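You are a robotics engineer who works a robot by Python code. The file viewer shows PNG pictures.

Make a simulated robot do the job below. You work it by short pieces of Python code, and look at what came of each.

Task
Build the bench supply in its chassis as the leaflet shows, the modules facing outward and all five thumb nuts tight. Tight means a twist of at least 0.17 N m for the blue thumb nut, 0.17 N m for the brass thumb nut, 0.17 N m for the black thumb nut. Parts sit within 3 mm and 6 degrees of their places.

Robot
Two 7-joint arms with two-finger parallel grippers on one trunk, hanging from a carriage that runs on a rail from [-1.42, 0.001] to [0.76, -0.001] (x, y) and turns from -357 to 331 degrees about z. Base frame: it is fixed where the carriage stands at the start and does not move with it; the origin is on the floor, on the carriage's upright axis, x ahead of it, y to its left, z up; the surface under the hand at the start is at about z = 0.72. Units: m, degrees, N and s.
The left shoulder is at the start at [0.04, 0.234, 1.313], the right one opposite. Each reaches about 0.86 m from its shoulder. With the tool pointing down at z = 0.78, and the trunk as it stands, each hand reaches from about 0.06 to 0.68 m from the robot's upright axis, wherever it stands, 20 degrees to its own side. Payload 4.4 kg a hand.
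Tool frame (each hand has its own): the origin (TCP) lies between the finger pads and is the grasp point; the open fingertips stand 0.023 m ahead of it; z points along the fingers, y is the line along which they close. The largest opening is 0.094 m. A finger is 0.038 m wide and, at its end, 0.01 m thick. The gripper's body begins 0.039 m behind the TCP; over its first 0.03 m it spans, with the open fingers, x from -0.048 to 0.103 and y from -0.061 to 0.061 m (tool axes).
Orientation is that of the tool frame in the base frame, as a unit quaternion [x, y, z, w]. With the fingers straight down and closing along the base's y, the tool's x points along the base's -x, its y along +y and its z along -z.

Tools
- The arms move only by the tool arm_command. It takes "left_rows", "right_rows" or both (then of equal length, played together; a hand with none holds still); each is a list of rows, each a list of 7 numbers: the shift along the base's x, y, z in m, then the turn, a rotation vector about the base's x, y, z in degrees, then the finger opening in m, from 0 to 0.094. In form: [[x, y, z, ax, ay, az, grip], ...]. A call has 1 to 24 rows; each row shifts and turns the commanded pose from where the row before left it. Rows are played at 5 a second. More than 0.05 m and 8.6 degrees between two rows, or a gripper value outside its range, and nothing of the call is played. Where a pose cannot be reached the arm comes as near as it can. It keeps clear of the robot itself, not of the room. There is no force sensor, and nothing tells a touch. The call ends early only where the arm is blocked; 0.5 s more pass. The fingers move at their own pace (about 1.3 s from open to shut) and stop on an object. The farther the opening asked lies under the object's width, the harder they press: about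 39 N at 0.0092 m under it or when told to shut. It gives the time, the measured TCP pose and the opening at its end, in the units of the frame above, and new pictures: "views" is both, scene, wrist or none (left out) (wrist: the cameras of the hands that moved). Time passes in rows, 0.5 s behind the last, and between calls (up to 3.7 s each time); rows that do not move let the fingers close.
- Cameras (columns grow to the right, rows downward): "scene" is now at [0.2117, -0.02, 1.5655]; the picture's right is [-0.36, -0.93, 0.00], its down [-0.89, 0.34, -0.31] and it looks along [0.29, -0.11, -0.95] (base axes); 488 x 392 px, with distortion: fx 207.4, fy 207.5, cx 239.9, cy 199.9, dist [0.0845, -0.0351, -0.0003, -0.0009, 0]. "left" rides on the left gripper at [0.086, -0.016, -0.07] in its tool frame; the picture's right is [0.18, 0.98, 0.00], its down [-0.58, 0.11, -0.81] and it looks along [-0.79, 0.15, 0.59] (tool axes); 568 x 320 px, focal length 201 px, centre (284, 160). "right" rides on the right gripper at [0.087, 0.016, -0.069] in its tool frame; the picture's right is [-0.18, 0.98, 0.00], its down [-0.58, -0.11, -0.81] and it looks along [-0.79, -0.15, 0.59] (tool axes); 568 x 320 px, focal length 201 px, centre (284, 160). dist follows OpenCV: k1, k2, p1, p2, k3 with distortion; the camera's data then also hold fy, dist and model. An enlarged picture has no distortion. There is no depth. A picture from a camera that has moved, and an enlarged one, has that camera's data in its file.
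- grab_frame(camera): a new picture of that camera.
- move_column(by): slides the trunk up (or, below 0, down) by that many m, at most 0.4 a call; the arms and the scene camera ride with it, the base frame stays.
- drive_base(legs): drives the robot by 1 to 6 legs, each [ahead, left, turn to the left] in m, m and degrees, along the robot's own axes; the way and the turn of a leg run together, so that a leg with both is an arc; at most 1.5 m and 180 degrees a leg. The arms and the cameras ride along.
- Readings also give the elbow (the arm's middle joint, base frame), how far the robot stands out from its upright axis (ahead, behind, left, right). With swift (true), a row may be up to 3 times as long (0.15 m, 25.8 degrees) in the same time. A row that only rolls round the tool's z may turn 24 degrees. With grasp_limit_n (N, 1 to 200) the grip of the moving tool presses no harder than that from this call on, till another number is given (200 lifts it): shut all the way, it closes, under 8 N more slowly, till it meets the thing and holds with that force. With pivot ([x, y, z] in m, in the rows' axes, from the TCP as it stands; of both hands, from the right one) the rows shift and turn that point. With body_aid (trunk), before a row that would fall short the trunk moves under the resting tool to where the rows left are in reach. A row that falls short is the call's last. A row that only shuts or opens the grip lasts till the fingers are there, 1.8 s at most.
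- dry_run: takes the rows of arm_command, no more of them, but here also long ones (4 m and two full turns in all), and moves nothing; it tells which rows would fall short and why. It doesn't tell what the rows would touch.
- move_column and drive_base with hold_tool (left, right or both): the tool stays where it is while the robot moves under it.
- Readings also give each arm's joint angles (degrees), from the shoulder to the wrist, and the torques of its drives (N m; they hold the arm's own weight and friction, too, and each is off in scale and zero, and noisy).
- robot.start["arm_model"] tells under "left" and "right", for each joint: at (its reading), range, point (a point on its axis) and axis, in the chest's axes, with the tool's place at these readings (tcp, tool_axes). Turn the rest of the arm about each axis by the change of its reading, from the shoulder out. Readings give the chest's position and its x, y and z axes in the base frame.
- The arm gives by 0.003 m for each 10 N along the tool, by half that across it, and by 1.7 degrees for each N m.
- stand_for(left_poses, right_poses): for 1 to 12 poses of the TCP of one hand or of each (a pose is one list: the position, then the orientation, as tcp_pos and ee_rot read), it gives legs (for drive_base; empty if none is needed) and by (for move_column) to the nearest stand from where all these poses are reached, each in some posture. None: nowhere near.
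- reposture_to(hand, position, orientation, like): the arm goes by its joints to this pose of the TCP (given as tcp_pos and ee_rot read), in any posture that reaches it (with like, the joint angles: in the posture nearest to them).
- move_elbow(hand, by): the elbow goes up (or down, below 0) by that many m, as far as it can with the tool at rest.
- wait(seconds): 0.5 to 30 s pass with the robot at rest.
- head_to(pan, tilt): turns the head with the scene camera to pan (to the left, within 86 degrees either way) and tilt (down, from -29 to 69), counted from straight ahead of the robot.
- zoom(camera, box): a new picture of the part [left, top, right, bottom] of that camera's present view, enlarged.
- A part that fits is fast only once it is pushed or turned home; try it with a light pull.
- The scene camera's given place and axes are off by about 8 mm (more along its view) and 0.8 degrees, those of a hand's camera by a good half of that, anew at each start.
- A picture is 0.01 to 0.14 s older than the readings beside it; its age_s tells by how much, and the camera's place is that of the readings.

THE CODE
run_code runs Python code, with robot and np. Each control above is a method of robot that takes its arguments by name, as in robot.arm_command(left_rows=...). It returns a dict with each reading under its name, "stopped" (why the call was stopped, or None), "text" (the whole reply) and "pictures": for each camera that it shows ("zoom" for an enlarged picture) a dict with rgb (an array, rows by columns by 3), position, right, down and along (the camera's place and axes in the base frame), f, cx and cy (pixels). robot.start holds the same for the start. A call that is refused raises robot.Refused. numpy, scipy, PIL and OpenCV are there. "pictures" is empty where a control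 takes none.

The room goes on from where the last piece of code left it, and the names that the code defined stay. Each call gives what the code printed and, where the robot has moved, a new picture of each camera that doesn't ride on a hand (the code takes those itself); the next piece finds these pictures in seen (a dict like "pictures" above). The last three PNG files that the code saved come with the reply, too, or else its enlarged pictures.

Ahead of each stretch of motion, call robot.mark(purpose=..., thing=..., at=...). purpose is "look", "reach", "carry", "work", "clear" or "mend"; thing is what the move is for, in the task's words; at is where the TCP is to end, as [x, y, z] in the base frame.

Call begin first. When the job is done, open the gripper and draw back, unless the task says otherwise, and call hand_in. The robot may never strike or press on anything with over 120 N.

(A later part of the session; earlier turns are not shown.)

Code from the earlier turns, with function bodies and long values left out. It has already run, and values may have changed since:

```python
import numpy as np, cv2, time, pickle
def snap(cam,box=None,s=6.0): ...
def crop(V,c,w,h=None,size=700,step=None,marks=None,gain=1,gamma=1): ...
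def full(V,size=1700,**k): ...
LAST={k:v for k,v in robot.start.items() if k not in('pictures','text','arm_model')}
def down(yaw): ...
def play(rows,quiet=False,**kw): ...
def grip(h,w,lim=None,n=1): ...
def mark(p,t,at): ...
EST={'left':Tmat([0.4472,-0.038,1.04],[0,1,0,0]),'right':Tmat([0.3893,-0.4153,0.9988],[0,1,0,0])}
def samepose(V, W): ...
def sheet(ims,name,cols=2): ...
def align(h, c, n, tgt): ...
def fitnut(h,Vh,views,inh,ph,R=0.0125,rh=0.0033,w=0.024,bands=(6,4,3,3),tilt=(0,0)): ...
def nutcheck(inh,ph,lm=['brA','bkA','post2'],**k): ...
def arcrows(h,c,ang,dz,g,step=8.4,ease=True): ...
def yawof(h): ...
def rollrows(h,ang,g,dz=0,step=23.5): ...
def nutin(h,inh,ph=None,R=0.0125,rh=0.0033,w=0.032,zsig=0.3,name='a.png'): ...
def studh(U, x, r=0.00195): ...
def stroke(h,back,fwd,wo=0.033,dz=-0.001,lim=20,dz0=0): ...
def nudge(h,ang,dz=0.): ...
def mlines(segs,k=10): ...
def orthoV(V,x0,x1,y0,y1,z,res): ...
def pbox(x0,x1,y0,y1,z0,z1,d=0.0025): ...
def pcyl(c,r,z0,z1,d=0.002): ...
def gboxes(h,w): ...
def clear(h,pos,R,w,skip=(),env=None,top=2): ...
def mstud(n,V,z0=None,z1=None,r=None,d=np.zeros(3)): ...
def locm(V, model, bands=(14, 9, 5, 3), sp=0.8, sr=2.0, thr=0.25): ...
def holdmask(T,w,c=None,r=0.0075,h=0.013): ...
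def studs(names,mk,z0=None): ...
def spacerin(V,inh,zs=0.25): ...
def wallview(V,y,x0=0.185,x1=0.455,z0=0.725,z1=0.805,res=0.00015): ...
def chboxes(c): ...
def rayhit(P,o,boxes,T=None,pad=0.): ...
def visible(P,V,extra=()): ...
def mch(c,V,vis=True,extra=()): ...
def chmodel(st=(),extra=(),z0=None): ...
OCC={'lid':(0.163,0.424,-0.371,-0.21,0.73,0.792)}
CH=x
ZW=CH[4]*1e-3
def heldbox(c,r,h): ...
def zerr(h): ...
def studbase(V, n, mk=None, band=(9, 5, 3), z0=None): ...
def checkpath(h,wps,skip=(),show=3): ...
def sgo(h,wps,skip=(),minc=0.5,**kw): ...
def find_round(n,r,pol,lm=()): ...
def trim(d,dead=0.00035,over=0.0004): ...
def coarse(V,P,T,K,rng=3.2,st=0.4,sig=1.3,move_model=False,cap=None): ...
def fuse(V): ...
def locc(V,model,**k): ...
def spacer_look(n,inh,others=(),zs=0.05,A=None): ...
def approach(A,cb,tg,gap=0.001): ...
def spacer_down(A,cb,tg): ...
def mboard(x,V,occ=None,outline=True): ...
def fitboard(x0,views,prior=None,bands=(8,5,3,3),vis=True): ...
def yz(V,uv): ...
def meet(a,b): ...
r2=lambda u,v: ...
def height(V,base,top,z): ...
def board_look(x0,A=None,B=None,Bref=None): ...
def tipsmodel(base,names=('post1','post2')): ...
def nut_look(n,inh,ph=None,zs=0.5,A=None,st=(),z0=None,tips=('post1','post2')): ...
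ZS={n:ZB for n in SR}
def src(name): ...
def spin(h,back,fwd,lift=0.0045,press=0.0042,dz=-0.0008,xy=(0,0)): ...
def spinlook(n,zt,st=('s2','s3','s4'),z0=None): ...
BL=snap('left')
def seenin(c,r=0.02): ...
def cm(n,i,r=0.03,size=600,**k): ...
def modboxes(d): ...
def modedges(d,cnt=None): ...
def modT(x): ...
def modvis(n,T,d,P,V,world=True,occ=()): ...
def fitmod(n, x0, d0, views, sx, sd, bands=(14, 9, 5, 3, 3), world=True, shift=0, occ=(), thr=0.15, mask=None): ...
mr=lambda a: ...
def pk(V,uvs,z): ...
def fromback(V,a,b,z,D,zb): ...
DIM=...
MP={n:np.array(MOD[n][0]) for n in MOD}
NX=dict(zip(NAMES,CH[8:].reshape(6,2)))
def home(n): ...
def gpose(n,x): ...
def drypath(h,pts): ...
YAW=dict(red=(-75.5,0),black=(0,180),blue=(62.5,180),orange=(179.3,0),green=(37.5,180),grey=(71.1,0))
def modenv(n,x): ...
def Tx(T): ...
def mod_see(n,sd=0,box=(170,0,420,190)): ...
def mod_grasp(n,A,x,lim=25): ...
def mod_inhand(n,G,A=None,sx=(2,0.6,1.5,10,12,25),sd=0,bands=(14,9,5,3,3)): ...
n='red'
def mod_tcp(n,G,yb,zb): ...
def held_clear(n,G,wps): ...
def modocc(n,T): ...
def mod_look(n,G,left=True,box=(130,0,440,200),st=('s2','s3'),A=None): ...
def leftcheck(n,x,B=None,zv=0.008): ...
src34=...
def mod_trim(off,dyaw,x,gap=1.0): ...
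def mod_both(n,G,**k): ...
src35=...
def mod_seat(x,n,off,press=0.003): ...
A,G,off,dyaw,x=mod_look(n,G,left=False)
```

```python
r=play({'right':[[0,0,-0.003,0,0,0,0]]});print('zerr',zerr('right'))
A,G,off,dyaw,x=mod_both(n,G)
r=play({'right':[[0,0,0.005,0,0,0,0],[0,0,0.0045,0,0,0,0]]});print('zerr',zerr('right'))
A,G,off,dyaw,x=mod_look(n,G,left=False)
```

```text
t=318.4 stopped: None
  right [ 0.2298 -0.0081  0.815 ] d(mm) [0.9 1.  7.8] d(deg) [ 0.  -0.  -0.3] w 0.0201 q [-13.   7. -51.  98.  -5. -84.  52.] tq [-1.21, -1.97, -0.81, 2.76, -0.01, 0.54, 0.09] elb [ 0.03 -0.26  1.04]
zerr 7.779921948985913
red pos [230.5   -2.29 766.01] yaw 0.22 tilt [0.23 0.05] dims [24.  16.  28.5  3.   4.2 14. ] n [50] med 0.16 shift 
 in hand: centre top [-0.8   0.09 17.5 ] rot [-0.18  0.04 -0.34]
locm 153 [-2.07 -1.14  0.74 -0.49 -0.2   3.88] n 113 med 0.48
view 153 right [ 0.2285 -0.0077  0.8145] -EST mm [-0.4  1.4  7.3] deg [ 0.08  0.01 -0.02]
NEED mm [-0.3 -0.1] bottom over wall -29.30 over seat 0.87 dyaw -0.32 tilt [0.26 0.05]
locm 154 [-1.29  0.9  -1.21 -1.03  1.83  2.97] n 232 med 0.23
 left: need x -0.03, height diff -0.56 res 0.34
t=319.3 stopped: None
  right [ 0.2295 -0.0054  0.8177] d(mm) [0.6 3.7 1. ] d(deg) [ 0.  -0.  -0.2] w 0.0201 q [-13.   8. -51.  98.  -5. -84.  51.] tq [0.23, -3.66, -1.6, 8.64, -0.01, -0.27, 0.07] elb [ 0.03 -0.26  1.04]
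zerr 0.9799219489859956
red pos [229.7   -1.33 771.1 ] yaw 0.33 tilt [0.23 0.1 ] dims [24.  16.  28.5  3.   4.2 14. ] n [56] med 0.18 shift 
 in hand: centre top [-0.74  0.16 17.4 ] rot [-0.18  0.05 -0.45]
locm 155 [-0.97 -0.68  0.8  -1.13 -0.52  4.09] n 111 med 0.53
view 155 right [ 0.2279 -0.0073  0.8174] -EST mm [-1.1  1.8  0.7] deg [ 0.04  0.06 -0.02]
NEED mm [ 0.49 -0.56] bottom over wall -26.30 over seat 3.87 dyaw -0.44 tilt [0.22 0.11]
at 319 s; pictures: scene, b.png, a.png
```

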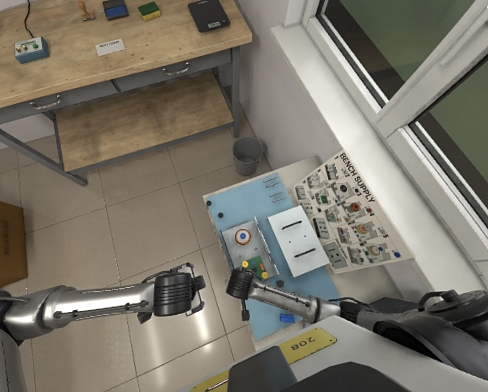

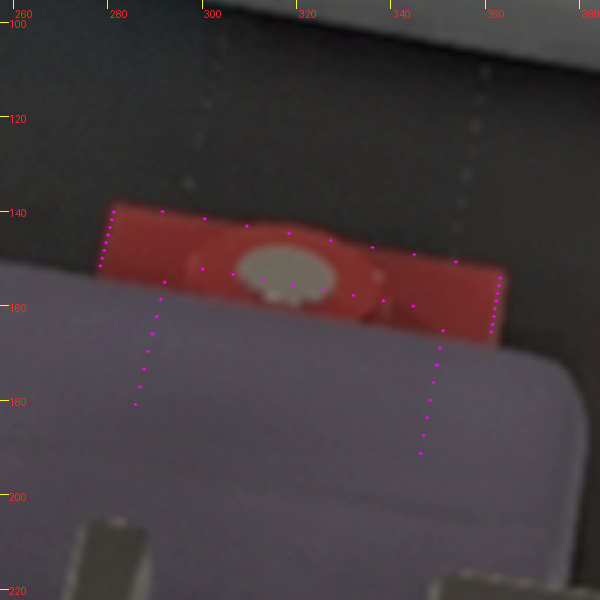

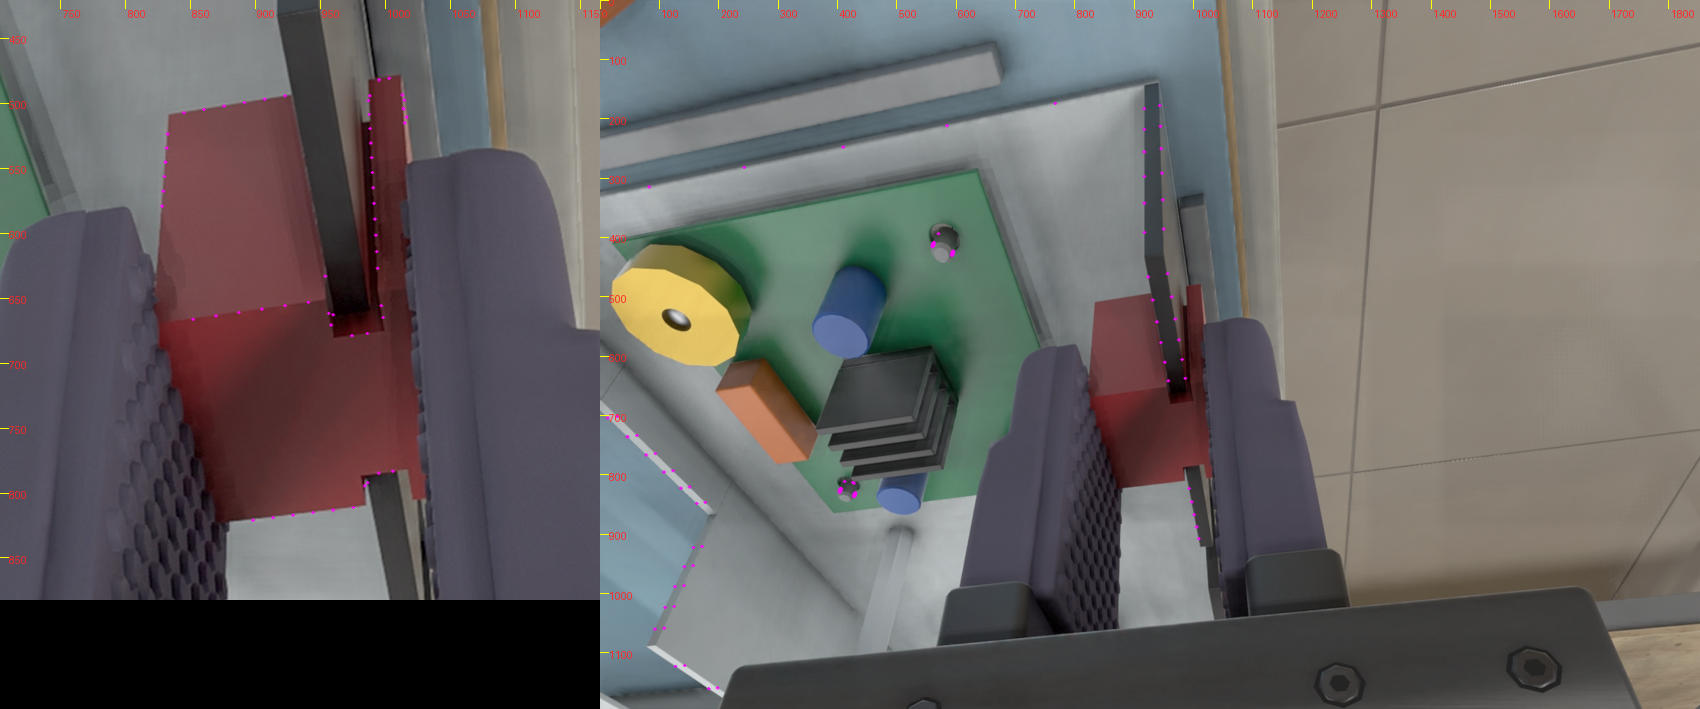

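```python
src36=r'''
def mod_next(n0,n1,mids=(),zs=0.855):
    modenv(n0,home(n0)+[0,0,0.4,0,0,0]);h=home(n0)*1e-3;W=DIM[n0][0]*1e-3;s=-1 if n0 in('green','grey') else 1;ys=sorted([h[1]-s*0.0167,h[1]+s*0.0056]);OCC['m_'+n0]=(h[0]-W/2-.0005,h[0]+W/2+.0005,*ys,h[2]-0.0005,ZW)
    p=EST['right'][:3,3].copy();mark('clear',n0+' module',[p[0],p[1],zs]);grip('right',0.034)
    if n1 is None:return
    g,_=gpose(n1,MP[n1]);yw=YAW[n1][0];y0=YAW[n0][1];mark('reach',n1+' module',g)
    e=np.array([g[0],g[1],max(zs-0.01,g[2]+0.06)]);a=np.array([p[0],p[1],zs])
    wps=[(p+[0,0,0.022],None,None,0.45),(a*0.9+e*0.1,down(y0*0.95+yw*0.05)),*mids,(e*0.9+a*0.1,down(y0*0.05+yw*0.95)),(g+[0,0,0.045],down(yw),None,0.6),(g+[0,0,0.025],None,None,0.4)]
    sgo('right',wps,skip=('m_'+n0,));return mod_see(n1)
'''
exec(src36)
r=play({'right':[[0,0,-0.003,0,0,0,0],[0,0,-0.002,0,0,0,0]]});print('zerr',zerr('right'))
A,x,G=mod_next('red','black')
B=snap('left',[190,50,400,150]);full(B,1200,gamma=0.7).save('b.png')
```

```text
t=319.9 stopped: None
  right [ 0.2286 -0.0068  0.8151] d(mm) [-0.3  2.3  3.4] d(deg) [ 0.  -0.  -0.2] w 0.0201 q [-13.   7. -51.  98.  -5. -84.  51.] tq [0.02, -2.91, -0.69, 6.06, -0.04, -0.04, 0.05] elb [ 0.03 -0.26  1.04]
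zerr 3.3799219489860644
t=320.7 stopped: None
  right [ 0.229  -0.0071  0.812 ] d(mm) [0.1 2.  0.3] d(deg) [-0.   0.1 -0.2] w 0.0345 q [-13.   8. -51.  97.  -5. -83.  51.] tq [0.84, -4.41, -1.65, 8.19, -0.09, -0.31, 0.09] elb [ 0.03 -0.26  1.04]
rows 10 clearance [(7.3, 'front', 'tip+1', 1), (15.4, 'back', 'tip-1', 7), (19.6, 'm_black', 'tip+1', 9)]
t=323.1 stopped: None
  right [ 0.1595 -0.1539  0.8044] d(mm) [0.9 1.6 0.4] d(deg) [ 0.  -0.  -0.2] w 0.0345 q [-25.  28. -45. 109.   0. -73.  52.] tq [-2.77, 2.81, -0.72, 8.39, -0.12, -0.3, 0.11] elb [-0.03 -0.39  1.09]
view 156 right [ 0.1596 -0.1546  0.804 ] -EST mm [ 0.9  0.9 -0. ] deg [ 0.05  0.07 -0.12]
black pos [ 159.5  -160.66  732.31] yaw 179.23 tilt [-0.21 -0.04] dims [24.  16.  28.5  3.   4.2 14. ] n [123] med 0.20 shift
at 323 s; pictures: scene, a.png, b.png
```

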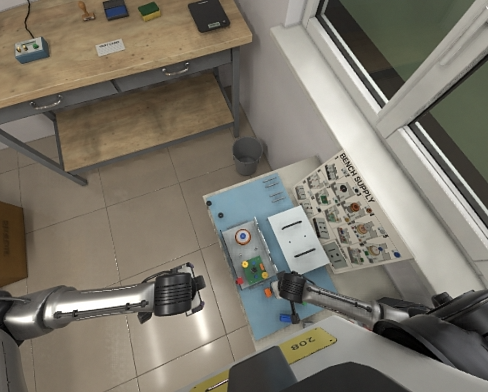

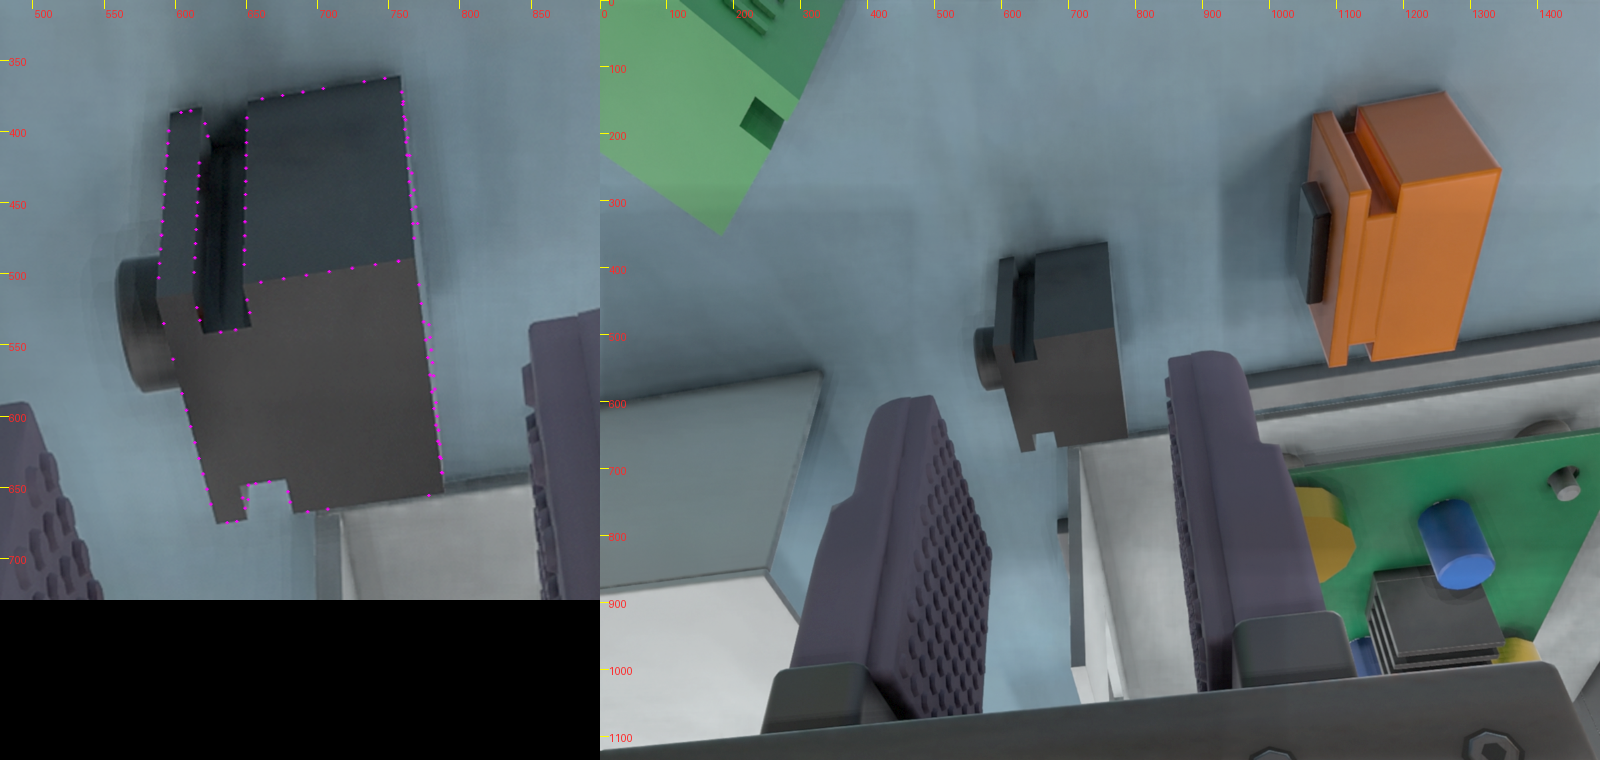

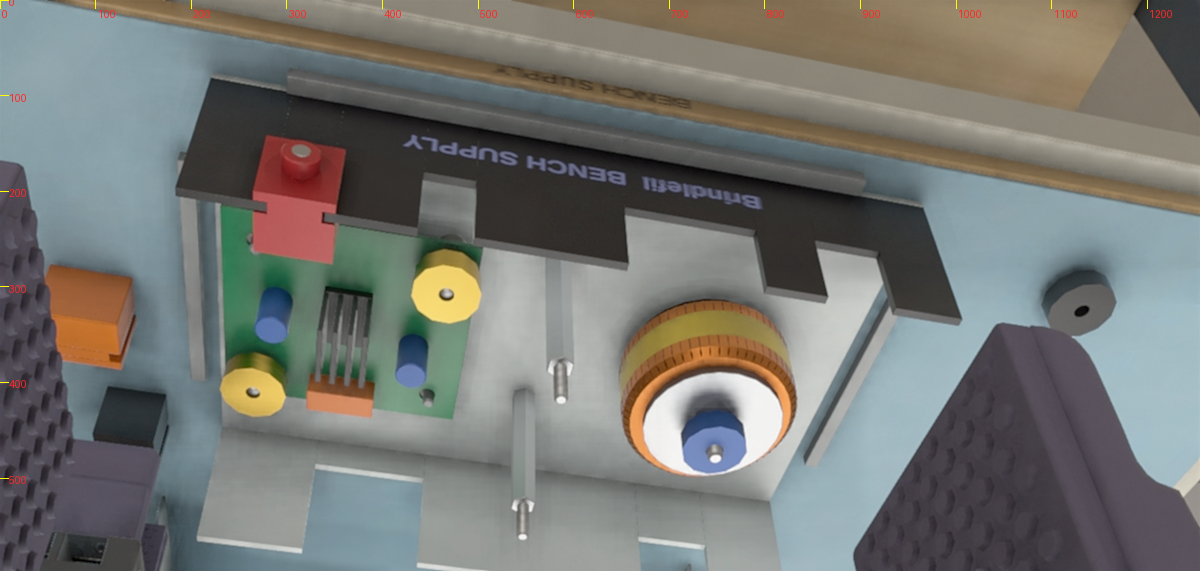

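```python
src37=r'''
def mod_carry(n,G,zs=0.872,mid=None):
    ya=yawof('right');yb=YAW[n][1];ya+=360*round((YAW[n][0]-ya)/360)
    t,R=mod_tcp(n,G,yb,ZW+0.003);g=EST['right'][:3,3].copy();zs=max(zs,t[2]+0.024);a=np.array([g[0],g[1],zs]);e=np.array([t[0],t[1],zs])
    m=(a+e)/2 if mid is None else np.array([*mid,zs])
    wps=[(g+[0,0,0.035],None,None,0.5),(a*0.88+m*0.12-[0,0,0.008],down(ya*0.88+yb*0.12)),(m,down((ya+yb)/2)),(e*0.92+m*0.08,down(ya*0.04+yb*0.96)),(t+[0,0,0.012],R,None,0.5),(t,None,None,0.2)]
    held_clear(n,G,wps);mark('carry',n+' module',t-[0,0,ZW+0.003-home(n)[2]*1e-3]);return sgo('right',wps,skip=('mat','table'))
'''
exec(src37)
n='black';G=mod_grasp(n,A,x)
A,x,G,im=mod_inhand(n,G)
assert abs(LAST['right_width']-0.0205)<0.0015
r=mod_carry(n,G)
A,G,off,dyaw,x=mod_both(n,G)
```

```text
move [ -0.   -0.4 -26.2] dyaw -0.7
rows 5 clearance [(16.5, 'railR', 'tip+1', 4), (17.0, 'm_orange', 'tip+1', 4), (19.0, 'back', 'box', 4)]
t=324.3 stopped: None
  right [ 0.1603 -0.1546  0.7784] d(mm) [1.7 1.1 0.6] d(deg) [0.  0.2 0.1] w 0.0345 q [-24.  26. -45. 104.   0. -69.  52.] tq [-3.03, 2.85, -0.47, 7.85, -0.11, -0.24, 0.1] elb [-0.02 -0.38  1.09]
t=325.6 stopped: None
  right [ 0.1601 -0.1543  0.7784] d(mm) [1.5 1.4 0.6] d(deg) [0.  0.1 0.1] w 0.02 q [-24.  26. -45. 104.   0. -69.  52.] tq [-2.74, 2.84, -0.54, 7.74, -0.08, -0.21, 0.12] elb [-0.02 -0.38  1.09]
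black pos [ 159.24 -160.51  732.77] yaw 179.28 tilt [ 0.36 -0.05] dims [24.  16.  28.5  3.   4.2 14. ] n [71] med 0.16 shift 
 in hand: centre top [ 0.47  0.02 16.31] rot [-0.3  -0.13  0.05]
held clearance [(np.float64(3.1), 'front'), (np.float64(17.7), 'back'), (np.float64(18.9), 'railR')]
rows 27 clearance [(14.2, 'back', 'tip-1', 2), (19.9, 'railR', 'tip+1', 0), (24.5, 'front', 'tip-1', 26)]
t=331.7 stopped: None
  right [ 0.273  -0.0067  0.8447] d(mm) [-0.7  0.7 -1. ] d(deg) [-0.  -0.1 -0.1] w 0.02 q [  32.   18. -100.  100.   28.  -79.  -86.] tq [9.31, -2.2, 3.51, 7.2, -0.25, -0.23, 0.18] elb [ 0.28 -0.32  1.1 ]
black pos [274.09  -1.76 800.09] yaw 0.01 tilt [-0.32  0.03] dims [24.  16.  28.5  3.   4.2 14. ] n [64] med 0.15 shift 
 in hand: centre top [ 0.35  0.03 16.41] rot [-0.33 -0.15 -0.01]
locm 159 [-1.5   1.07  1.39 -2.65  2.18  1.22] n 126 med 0.7
view 159 right [ 0.2728 -0.0064  0.8463] -EST mm [-0.8  1.   0.6] deg [-0.12 -0.12  0.06]
NEED mm [ 0.88 -0.87] bottom over wall 3.49 over seat 33.66 dyaw -0.07 tilt [-0.46  0.03]
locm 160 [-1.29  2.05 -0.97 -1.36  2.26  2.74] n 153 med 0.26
 left: need x 1.35, height diff -0.86 res 0.10
at 332 s; pictures: scene, a.png, b.png
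```

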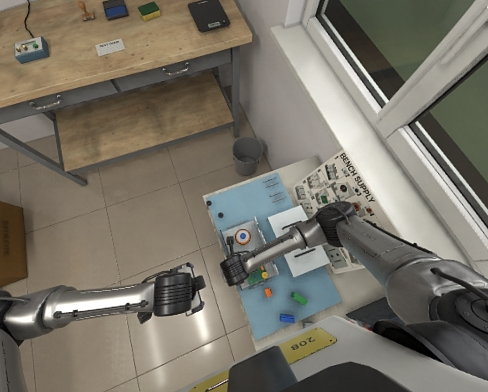

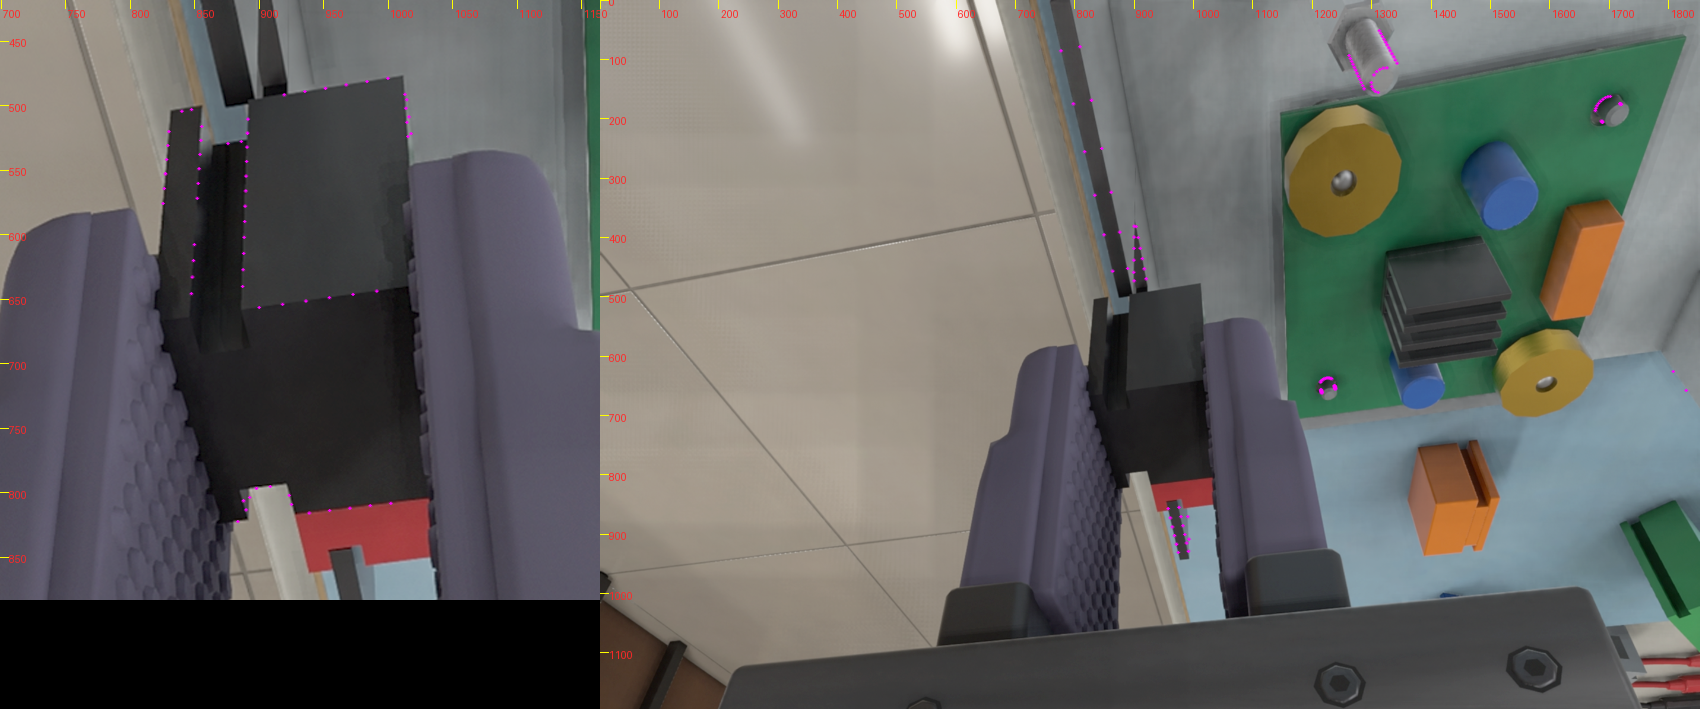

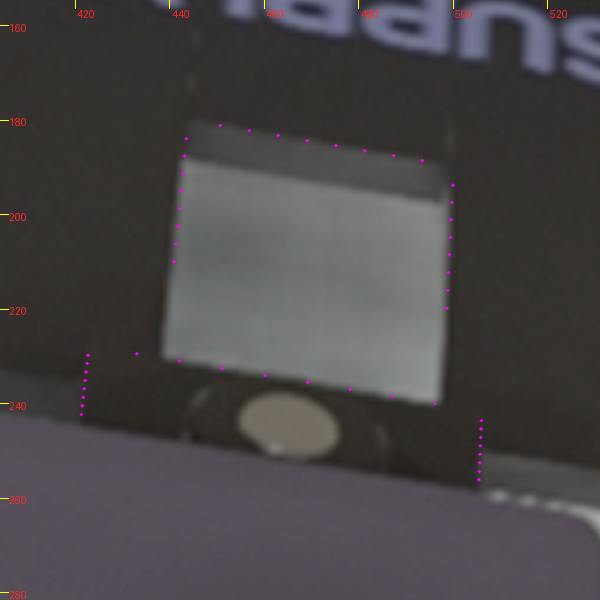

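```python
off[0]=0.0013;r=mod_trim(off,dyaw,x,gap=1.9)
A,G,off,dyaw,x=mod_both(n,G)
q=A.proj([NX[n][1]*1e-3,-0.002,ZW]);crop(A,q,200,size=700,gamma=0.6,marks=[A.proj(A.fitpts)]).save('c.png')
```

```text
t=332.3 stopped: None
  right [ 0.2757 -0.0056  0.8446] d(mm) [1.  2.3 0.5] d(deg) [-0.  -0.2 -0.1] w 0.02 q [  32.   18. -100.  100.   29.  -79.  -86.] tq [9.08, -2.08, 3.27, 6.89, -0.2, -0.19, 0.1] elb [ 0.28 -0.32  1.1 ]
black pos [276.13  -1.52 799.16] yaw -0.03 tilt [-0.37  0.08] dims [24.  16.  28.5  3.   4.2 14. ] n [65] med 0.13 shift 
 in hand: centre top [ 0.37  0.02 16.4 ] rot [-0.35 -0.17 -0.01]
locm 161 [-2.37  1.13  1.52  0.36  2.06  0.91] n 123 med 0.66
view 161 right [ 0.2744 -0.0058  0.8453] -EST mm [-0.2  2.1  1.2] deg [-0.01 -0.06 -0.04]
NEED mm [-0.68 -1.5 ] bottom over wall 2.55 over seat 32.73 dyaw 0.03 tilt [-0.37  0.11]
locm 162 [-1.24  2.15 -0.88 -1.34  2.07  2.92] n 149 med 0.26
 left: need x -0.13, height diff -0.88 res 0.15
at 332 s; pictures: scene, a.png, b.png, c.png
```

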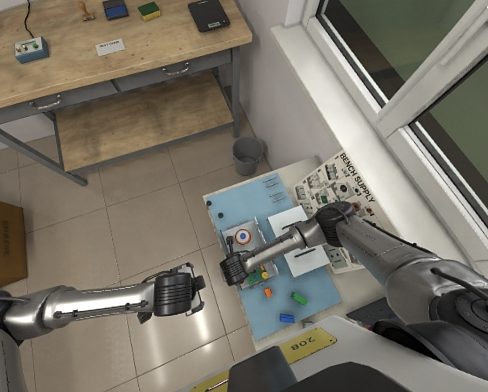

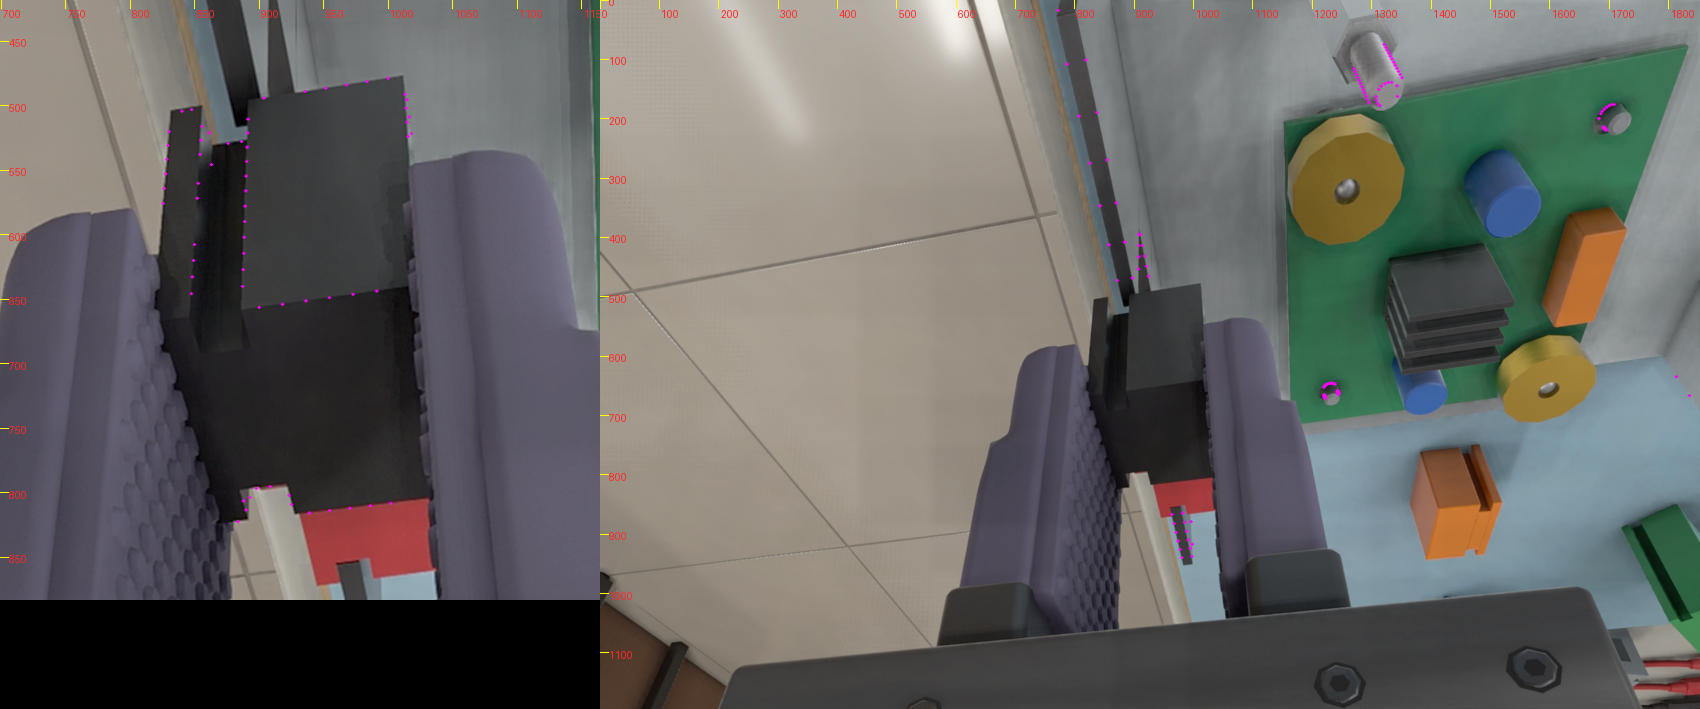

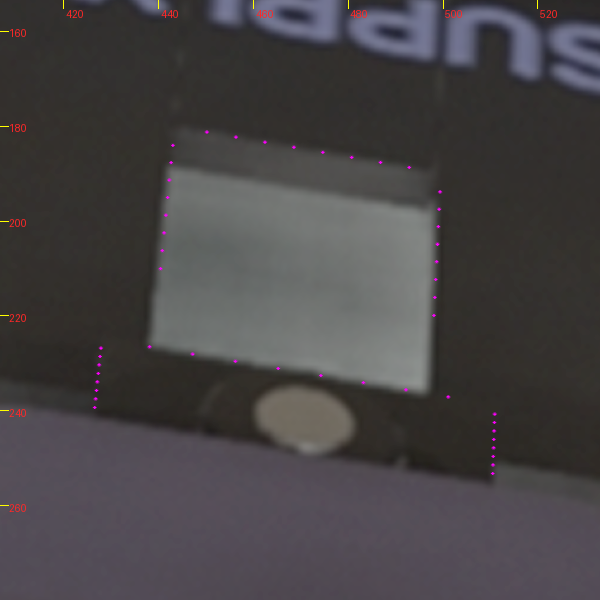

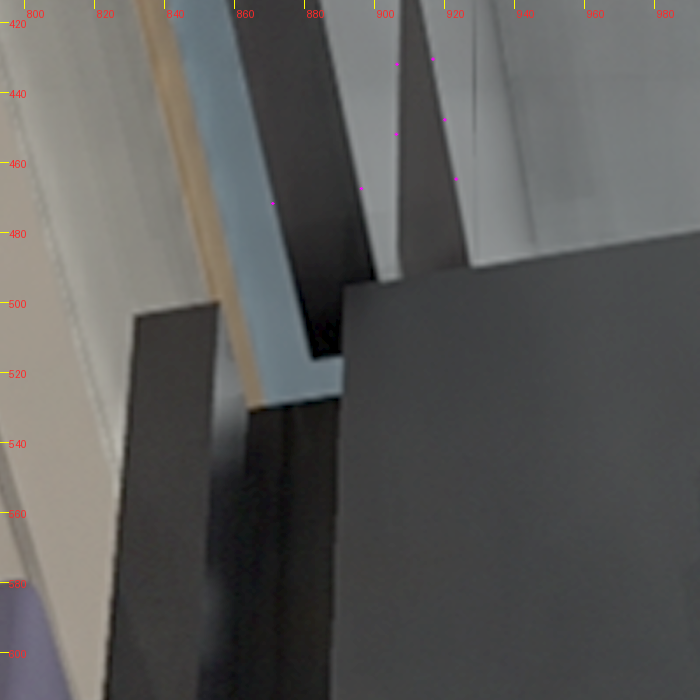

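```python
r=play({'right':[[0,-0.0012,-0.0004,0,0,0,0]]})
A,G,off,dyaw,x=mod_both(n,G)
```

```text
t=333.0 stopped: None
  right [ 0.2746 -0.0075  0.8452] d(mm) [-0.1  1.6  1.5] d(deg) [-0.  -0.1 -0.1] w 0.02 q [  32.   18. -100.  100.   28.  -79.  -86.] tq [8.97, -1.6, 3.6, 7.43, -0.23, -0.1, 0.1] elb [ 0.28 -0.32  1.1 ]
black pos [275.37  -2.74 798.94] yaw -0.03 tilt [-0.34  0.02] dims [24.  16.  28.5  3.   4.2 14. ] n [65] med 0.14 shift 
 in hand: centre top [ 0.34  0.02 16.42] rot [-0.33 -0.16 -0.  ]
locm 163 [-1.89  0.34  2.25 -0.44  2.64  0.87] n 127 med 0.6
view 163 right [ 0.2737 -0.0073  0.8453] -EST mm [-1.   1.8  1.6] deg [-0.03 -0.12 -0.01]
NEED mm [ 0.06 -0.04] bottom over wall 2.47 over seat 32.65 dyaw 0.01 tilt [-0.37  0.03]
locm 164 [-1.28  2.15 -1.01 -1.37  2.12  2.96] n 151 med 0.23
 left: need x 0.51, height diff -0.66 res 0.11
at 333 s; pictures: scene, a.png, b.png
```

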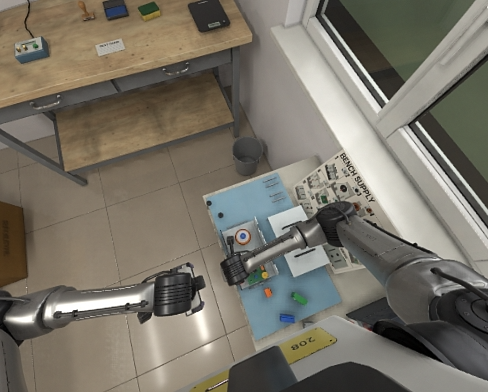

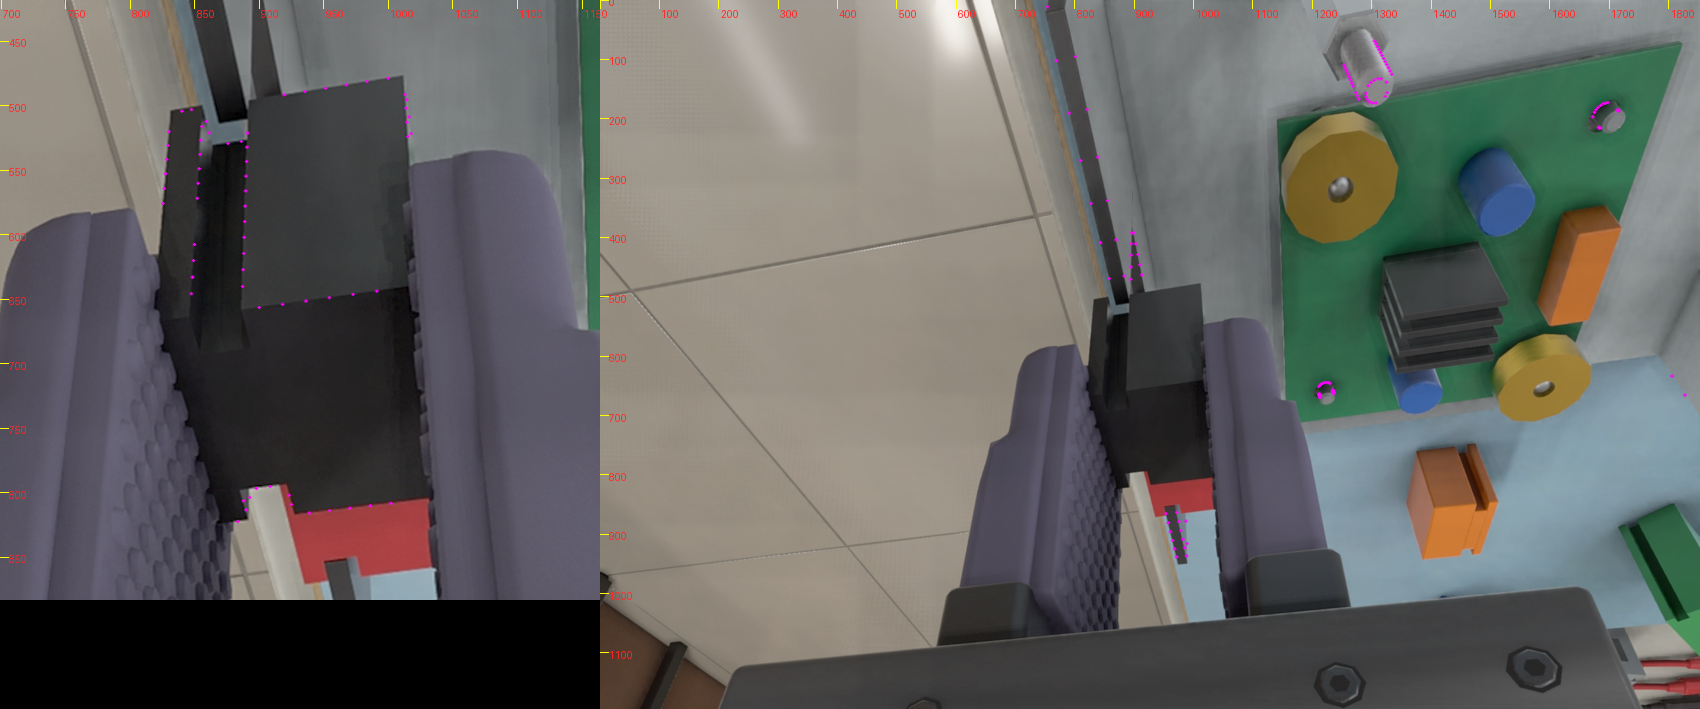

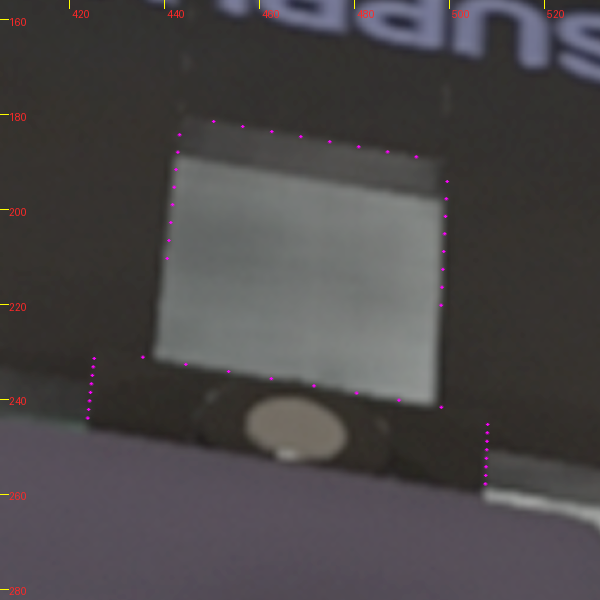

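```python
src38=r'''
def mod_enter(n,G,x,t=(0,0),depth=3.0):
    d=(x[2]-CH[4]+depth)*1e-3
    play({'right':[[t[0],t[1],-d*0.3,0,0,0,0],[0,0,-d*0.35,0,0,0,0],[0,0,-d*0.35,0,0,0,0]]})
    A,G,off,dyaw,x=mod_look(n,G,left=False);return A,G,off,dyaw,x,x[2]-CH[4]<-1.6
'''
exec(src38)
A,G,off,dyaw,x,ok=mod_enter(n,G,x,(0.0001,0));print(ok)
if ok:
    mark('work',n+' module',EST['right'][:3,3]-[0,0,0.027]);r=mod_seat(x,n,off,press=0.0015)
    A,G,off,dyaw,x=mod_both(n,G)
```

```text
t=333.9 stopped: None
  right [ 0.2743 -0.0064  0.8389] d(mm) [-0.5  2.7  0.7] d(deg) [-0.1 -0.1 -0.1] w 0.02 q [  31.   18. -100.   99.   28.  -78.  -86.] tq [9.11, -1.65, 3.15, 7.4, -0.17, -0.14, 0.04] elb [ 0.28 -0.32  1.1 ]
black pos [275.11  -2.63 793.42] yaw -0.06 tilt [-0.39  0.11] dims [24.  16.  28.5  3.   4.2 14. ] n [64] med 0.08 shift 
 in hand: centre top [ 0.36  0.02 16.41] rot [-0.34 -0.2  -0.02]
locm 165 [-0.71  0.39  1.37  0.62  1.52  2.06] n 117 med 0.6
view 165 right [ 0.2744 -0.0079  0.8395] -EST mm [-0.3  1.2  1.3] deg [-0.07 -0.09 -0.05]
NEED mm [-0.67  0.63] bottom over wall -3.27 over seat 26.91 dyaw 0.02 tilt [-0.41  0.1 ]
True
t=335.2 stopped: None
  right [ 0.2738 -0.0072  0.8142] d(mm) [-0.7  1.7  4.4] d(deg) [-0.  -0.1 -0.1] w 0.02 q [  30.   17. -100.   94.   28.  -74.  -87.] tq [7.67, -1.66, 2.18, 4.81, -0.27, 0.09, -0.01] elb [ 0.27 -0.31  1.09]
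zerr 4.4
black pos [274.47  -2.65 767.72] yaw -0.23 tilt [-0.15  0.14] dims [24.  16.  28.5  3.   4.2 14. ] n [28] med 0.10 shift 
 in hand: centre top [ 0.4   0.06 16.35] rot [-0.15 -0.23  0.15]
locm 166 [-0.23  1.21  0.31 -0.    2.01  2.58] n 138 med 0.69
view 166 right [ 0.2735 -0.007   0.8142] -EST mm [-1.   1.9  4.4] deg [-0.   -0.05 -0.  ]
NEED mm [ 0.2  -0.42] bottom over wall -28.46 over seat 1.72 dyaw 0.16 tilt [-0.15  0.17]
locm 167 [-1.12  1.49 -0.84 -1.14  1.87  2.91] n 117 med 0.3
 left: need x 0.65, height diff 0.32 res 0.51
at 335 s; pictures: scene, a.png, b.png
```

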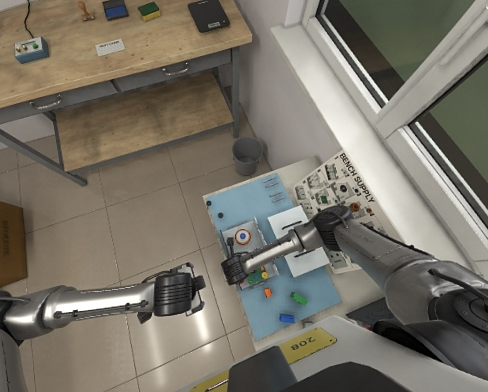

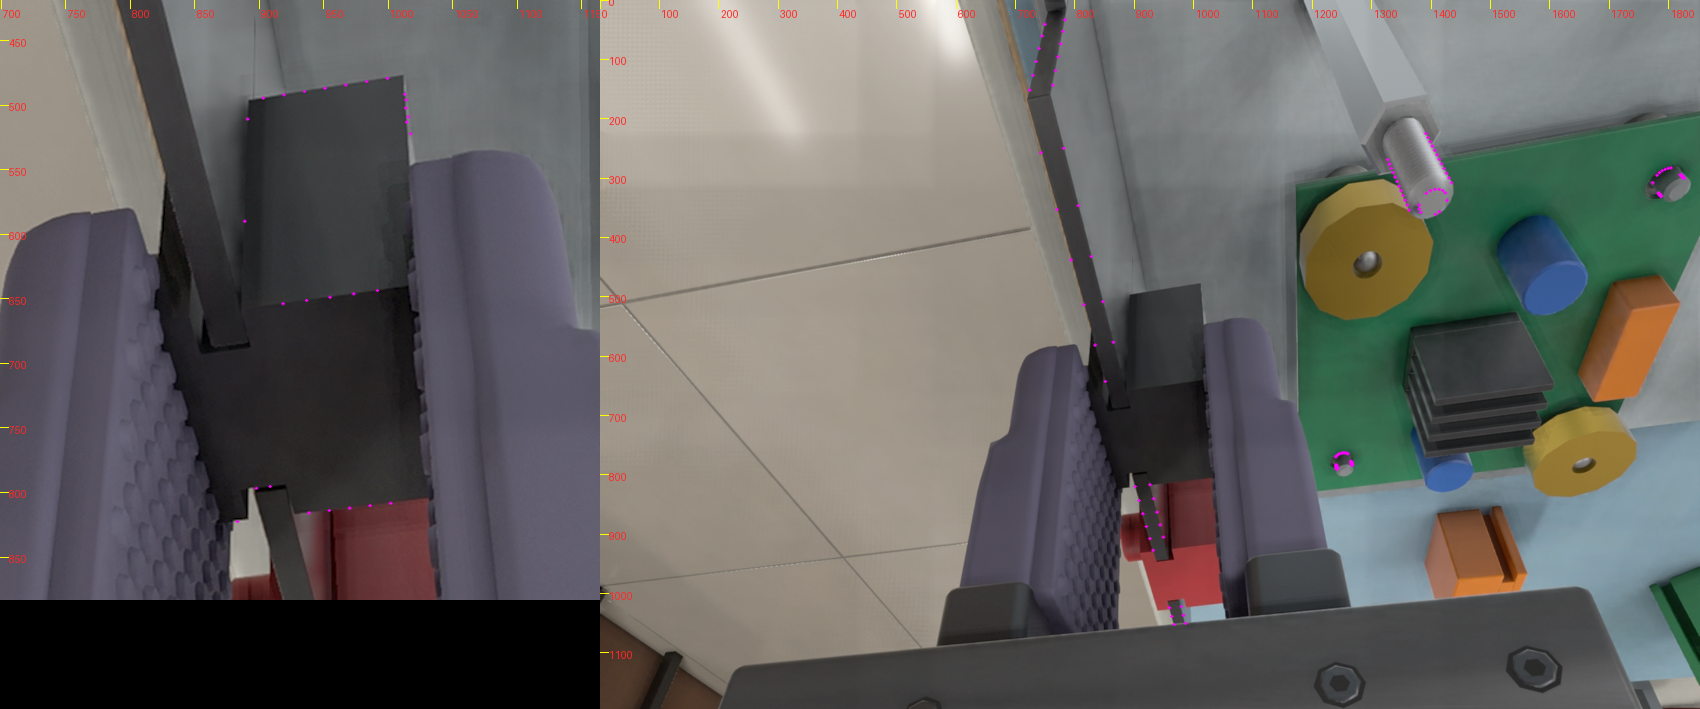

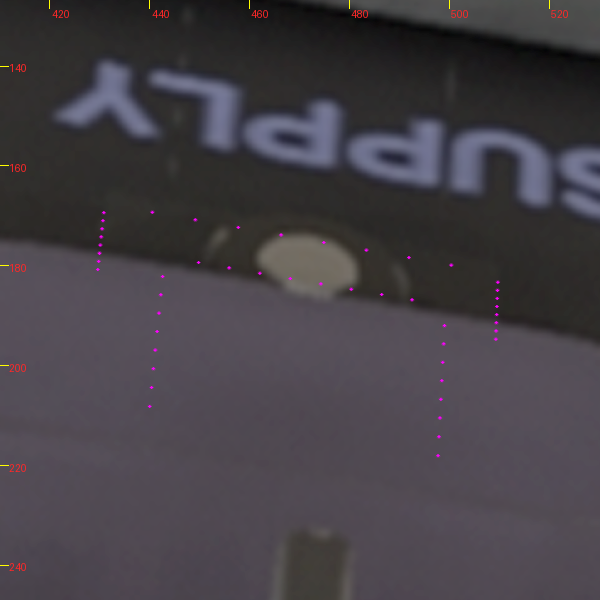

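```python
src39=r'''
def mod_next(n0,n1,mids=(),zs=0.855):
    modenv(n0,home(n0)+[0,0,0.4,0,0,0]);h=home(n0)*1e-3;W=DIM[n0][0]*1e-3;s=-1 if n0 in('green','grey') else 1;ys=sorted([h[1]-s*0.0167,h[1]+s*0.0056]);OCC['m_'+n0]=(h[0]-W/2-.0005,h[0]+W/2+.0005,*ys,h[2]-0.0005,ZW)
    p=EST['right'][:3,3].copy();mark('clear',n0+' module',[p[0],p[1],zs]);u=float(np.clip(zerr('right')-1.5,0,4))*1e-3
    play({'right':[[0,0,u,0,0,0,0.],[0,0,0,0,0,0,0.034]]},quiet=True);p=EST['right'][:3,3].copy()
    if n1 is None:return
    g,_=gpose(n1,MP[n1]);yw=YAW[n1][0];y0=YAW[n0][1];mark('reach',n1+' module',g)
    e=np.array([g[0],g[1],max(zs-0.01,g[2]+0.06)]);a=np.array([p[0],p[1],zs])
    wps=[(p+[0,0,0.022],None,None,0.45),(a*0.9+e*0.1,down(y0*0.95+yw*0.05)),*mids,(e*0.9+a*0.1,down(y0*0.05+yw*0.95)),(g+[0,0,0.045],down(yw),None,0.6),(g+[0,0,0.028],None,None,0.4)]
    sgo('right',wps,skip=('m_'+n0,));return mod_see(n1,sd=[0.3,0.3,0.15,0,0,0])
def seatcheck(names):
    B=snap('left',[190,50,400,170]);samepose(B,BL);sv=dict(OCC)
    locm(B,tipsmodel(chmodel(['s2','s3'],(),z0=ZS)),bands=(5,4,3));ims=[]
    for n in names:
        OCC.pop('m_'+n,None);x,d,im=fitmod(n,home(n)+[0,0,0.5,0,0,0],DIM[n],[B],[1,0.5,2,20,30,20],np.zeros(6),bands=(9,6,4,3));OCC.update(sv);print('  off',np.round(x[:3]-home(n)[:3],2));ims+=im
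    return B,ims
'''
exec(src39)
A,x,G=mod_next('black','blue')
B,ims=seatcheck(['red','black']);sheet(ims,'b.png')
```

```text
rows 19 clearance [(8.3, 'front', 'tip-1', 1), (13.5, 'm_red', 'tip-1', 1), (17.3, 'm_blue', 'tip+1', 18)]
t=340.2 stopped: None
  right [ 0.0368 -0.1285  0.8009] d(mm) [-0.1  0.8  1.3] d(deg) [-0.2  0.3 -0.1] w 0.0343 q [-19.  34. -75. 108. -11. -71.  19.] tq [-4.54, 3.07, -2.32, 8.3, -0.01, -0.25, 0.03] elb [-0.   -0.42  1.1 ]
view 168 right [ 0.0364 -0.1289  0.8006] -EST mm [-0.5  0.3  1. ] deg [-0.15  0.11 -0.08]
blue pos [  57.77 -115.51  689.62] yaw -118.84 tilt [ 7.75 -7.87] dims [52.   51.81 57.89  3.    4.2  14.  ] n [85] med 0.31 shift 
locm 169 [-1.28  1.86 -0.83 -0.41  2.09  2.89] n 335 med 0.24
red pos [228.77   1.24 773.64] yaw -0.37 tilt [1.38 0.24] dims [24.  16.  28.5  3.   4.2 14. ] n [108] med 0.17 shift 
  off [-0.2   3.27  5.99]
black pos [273.4    0.83 772.23] yaw 0.64 tilt [2.37 0.18] dims [24.  16.  28.5  3.   4.2 14. ] n [91] med 0.17 shift 
  off [-0.67  2.87  4.57]
at 340 s; pictures: scene, a.png, b.png
```

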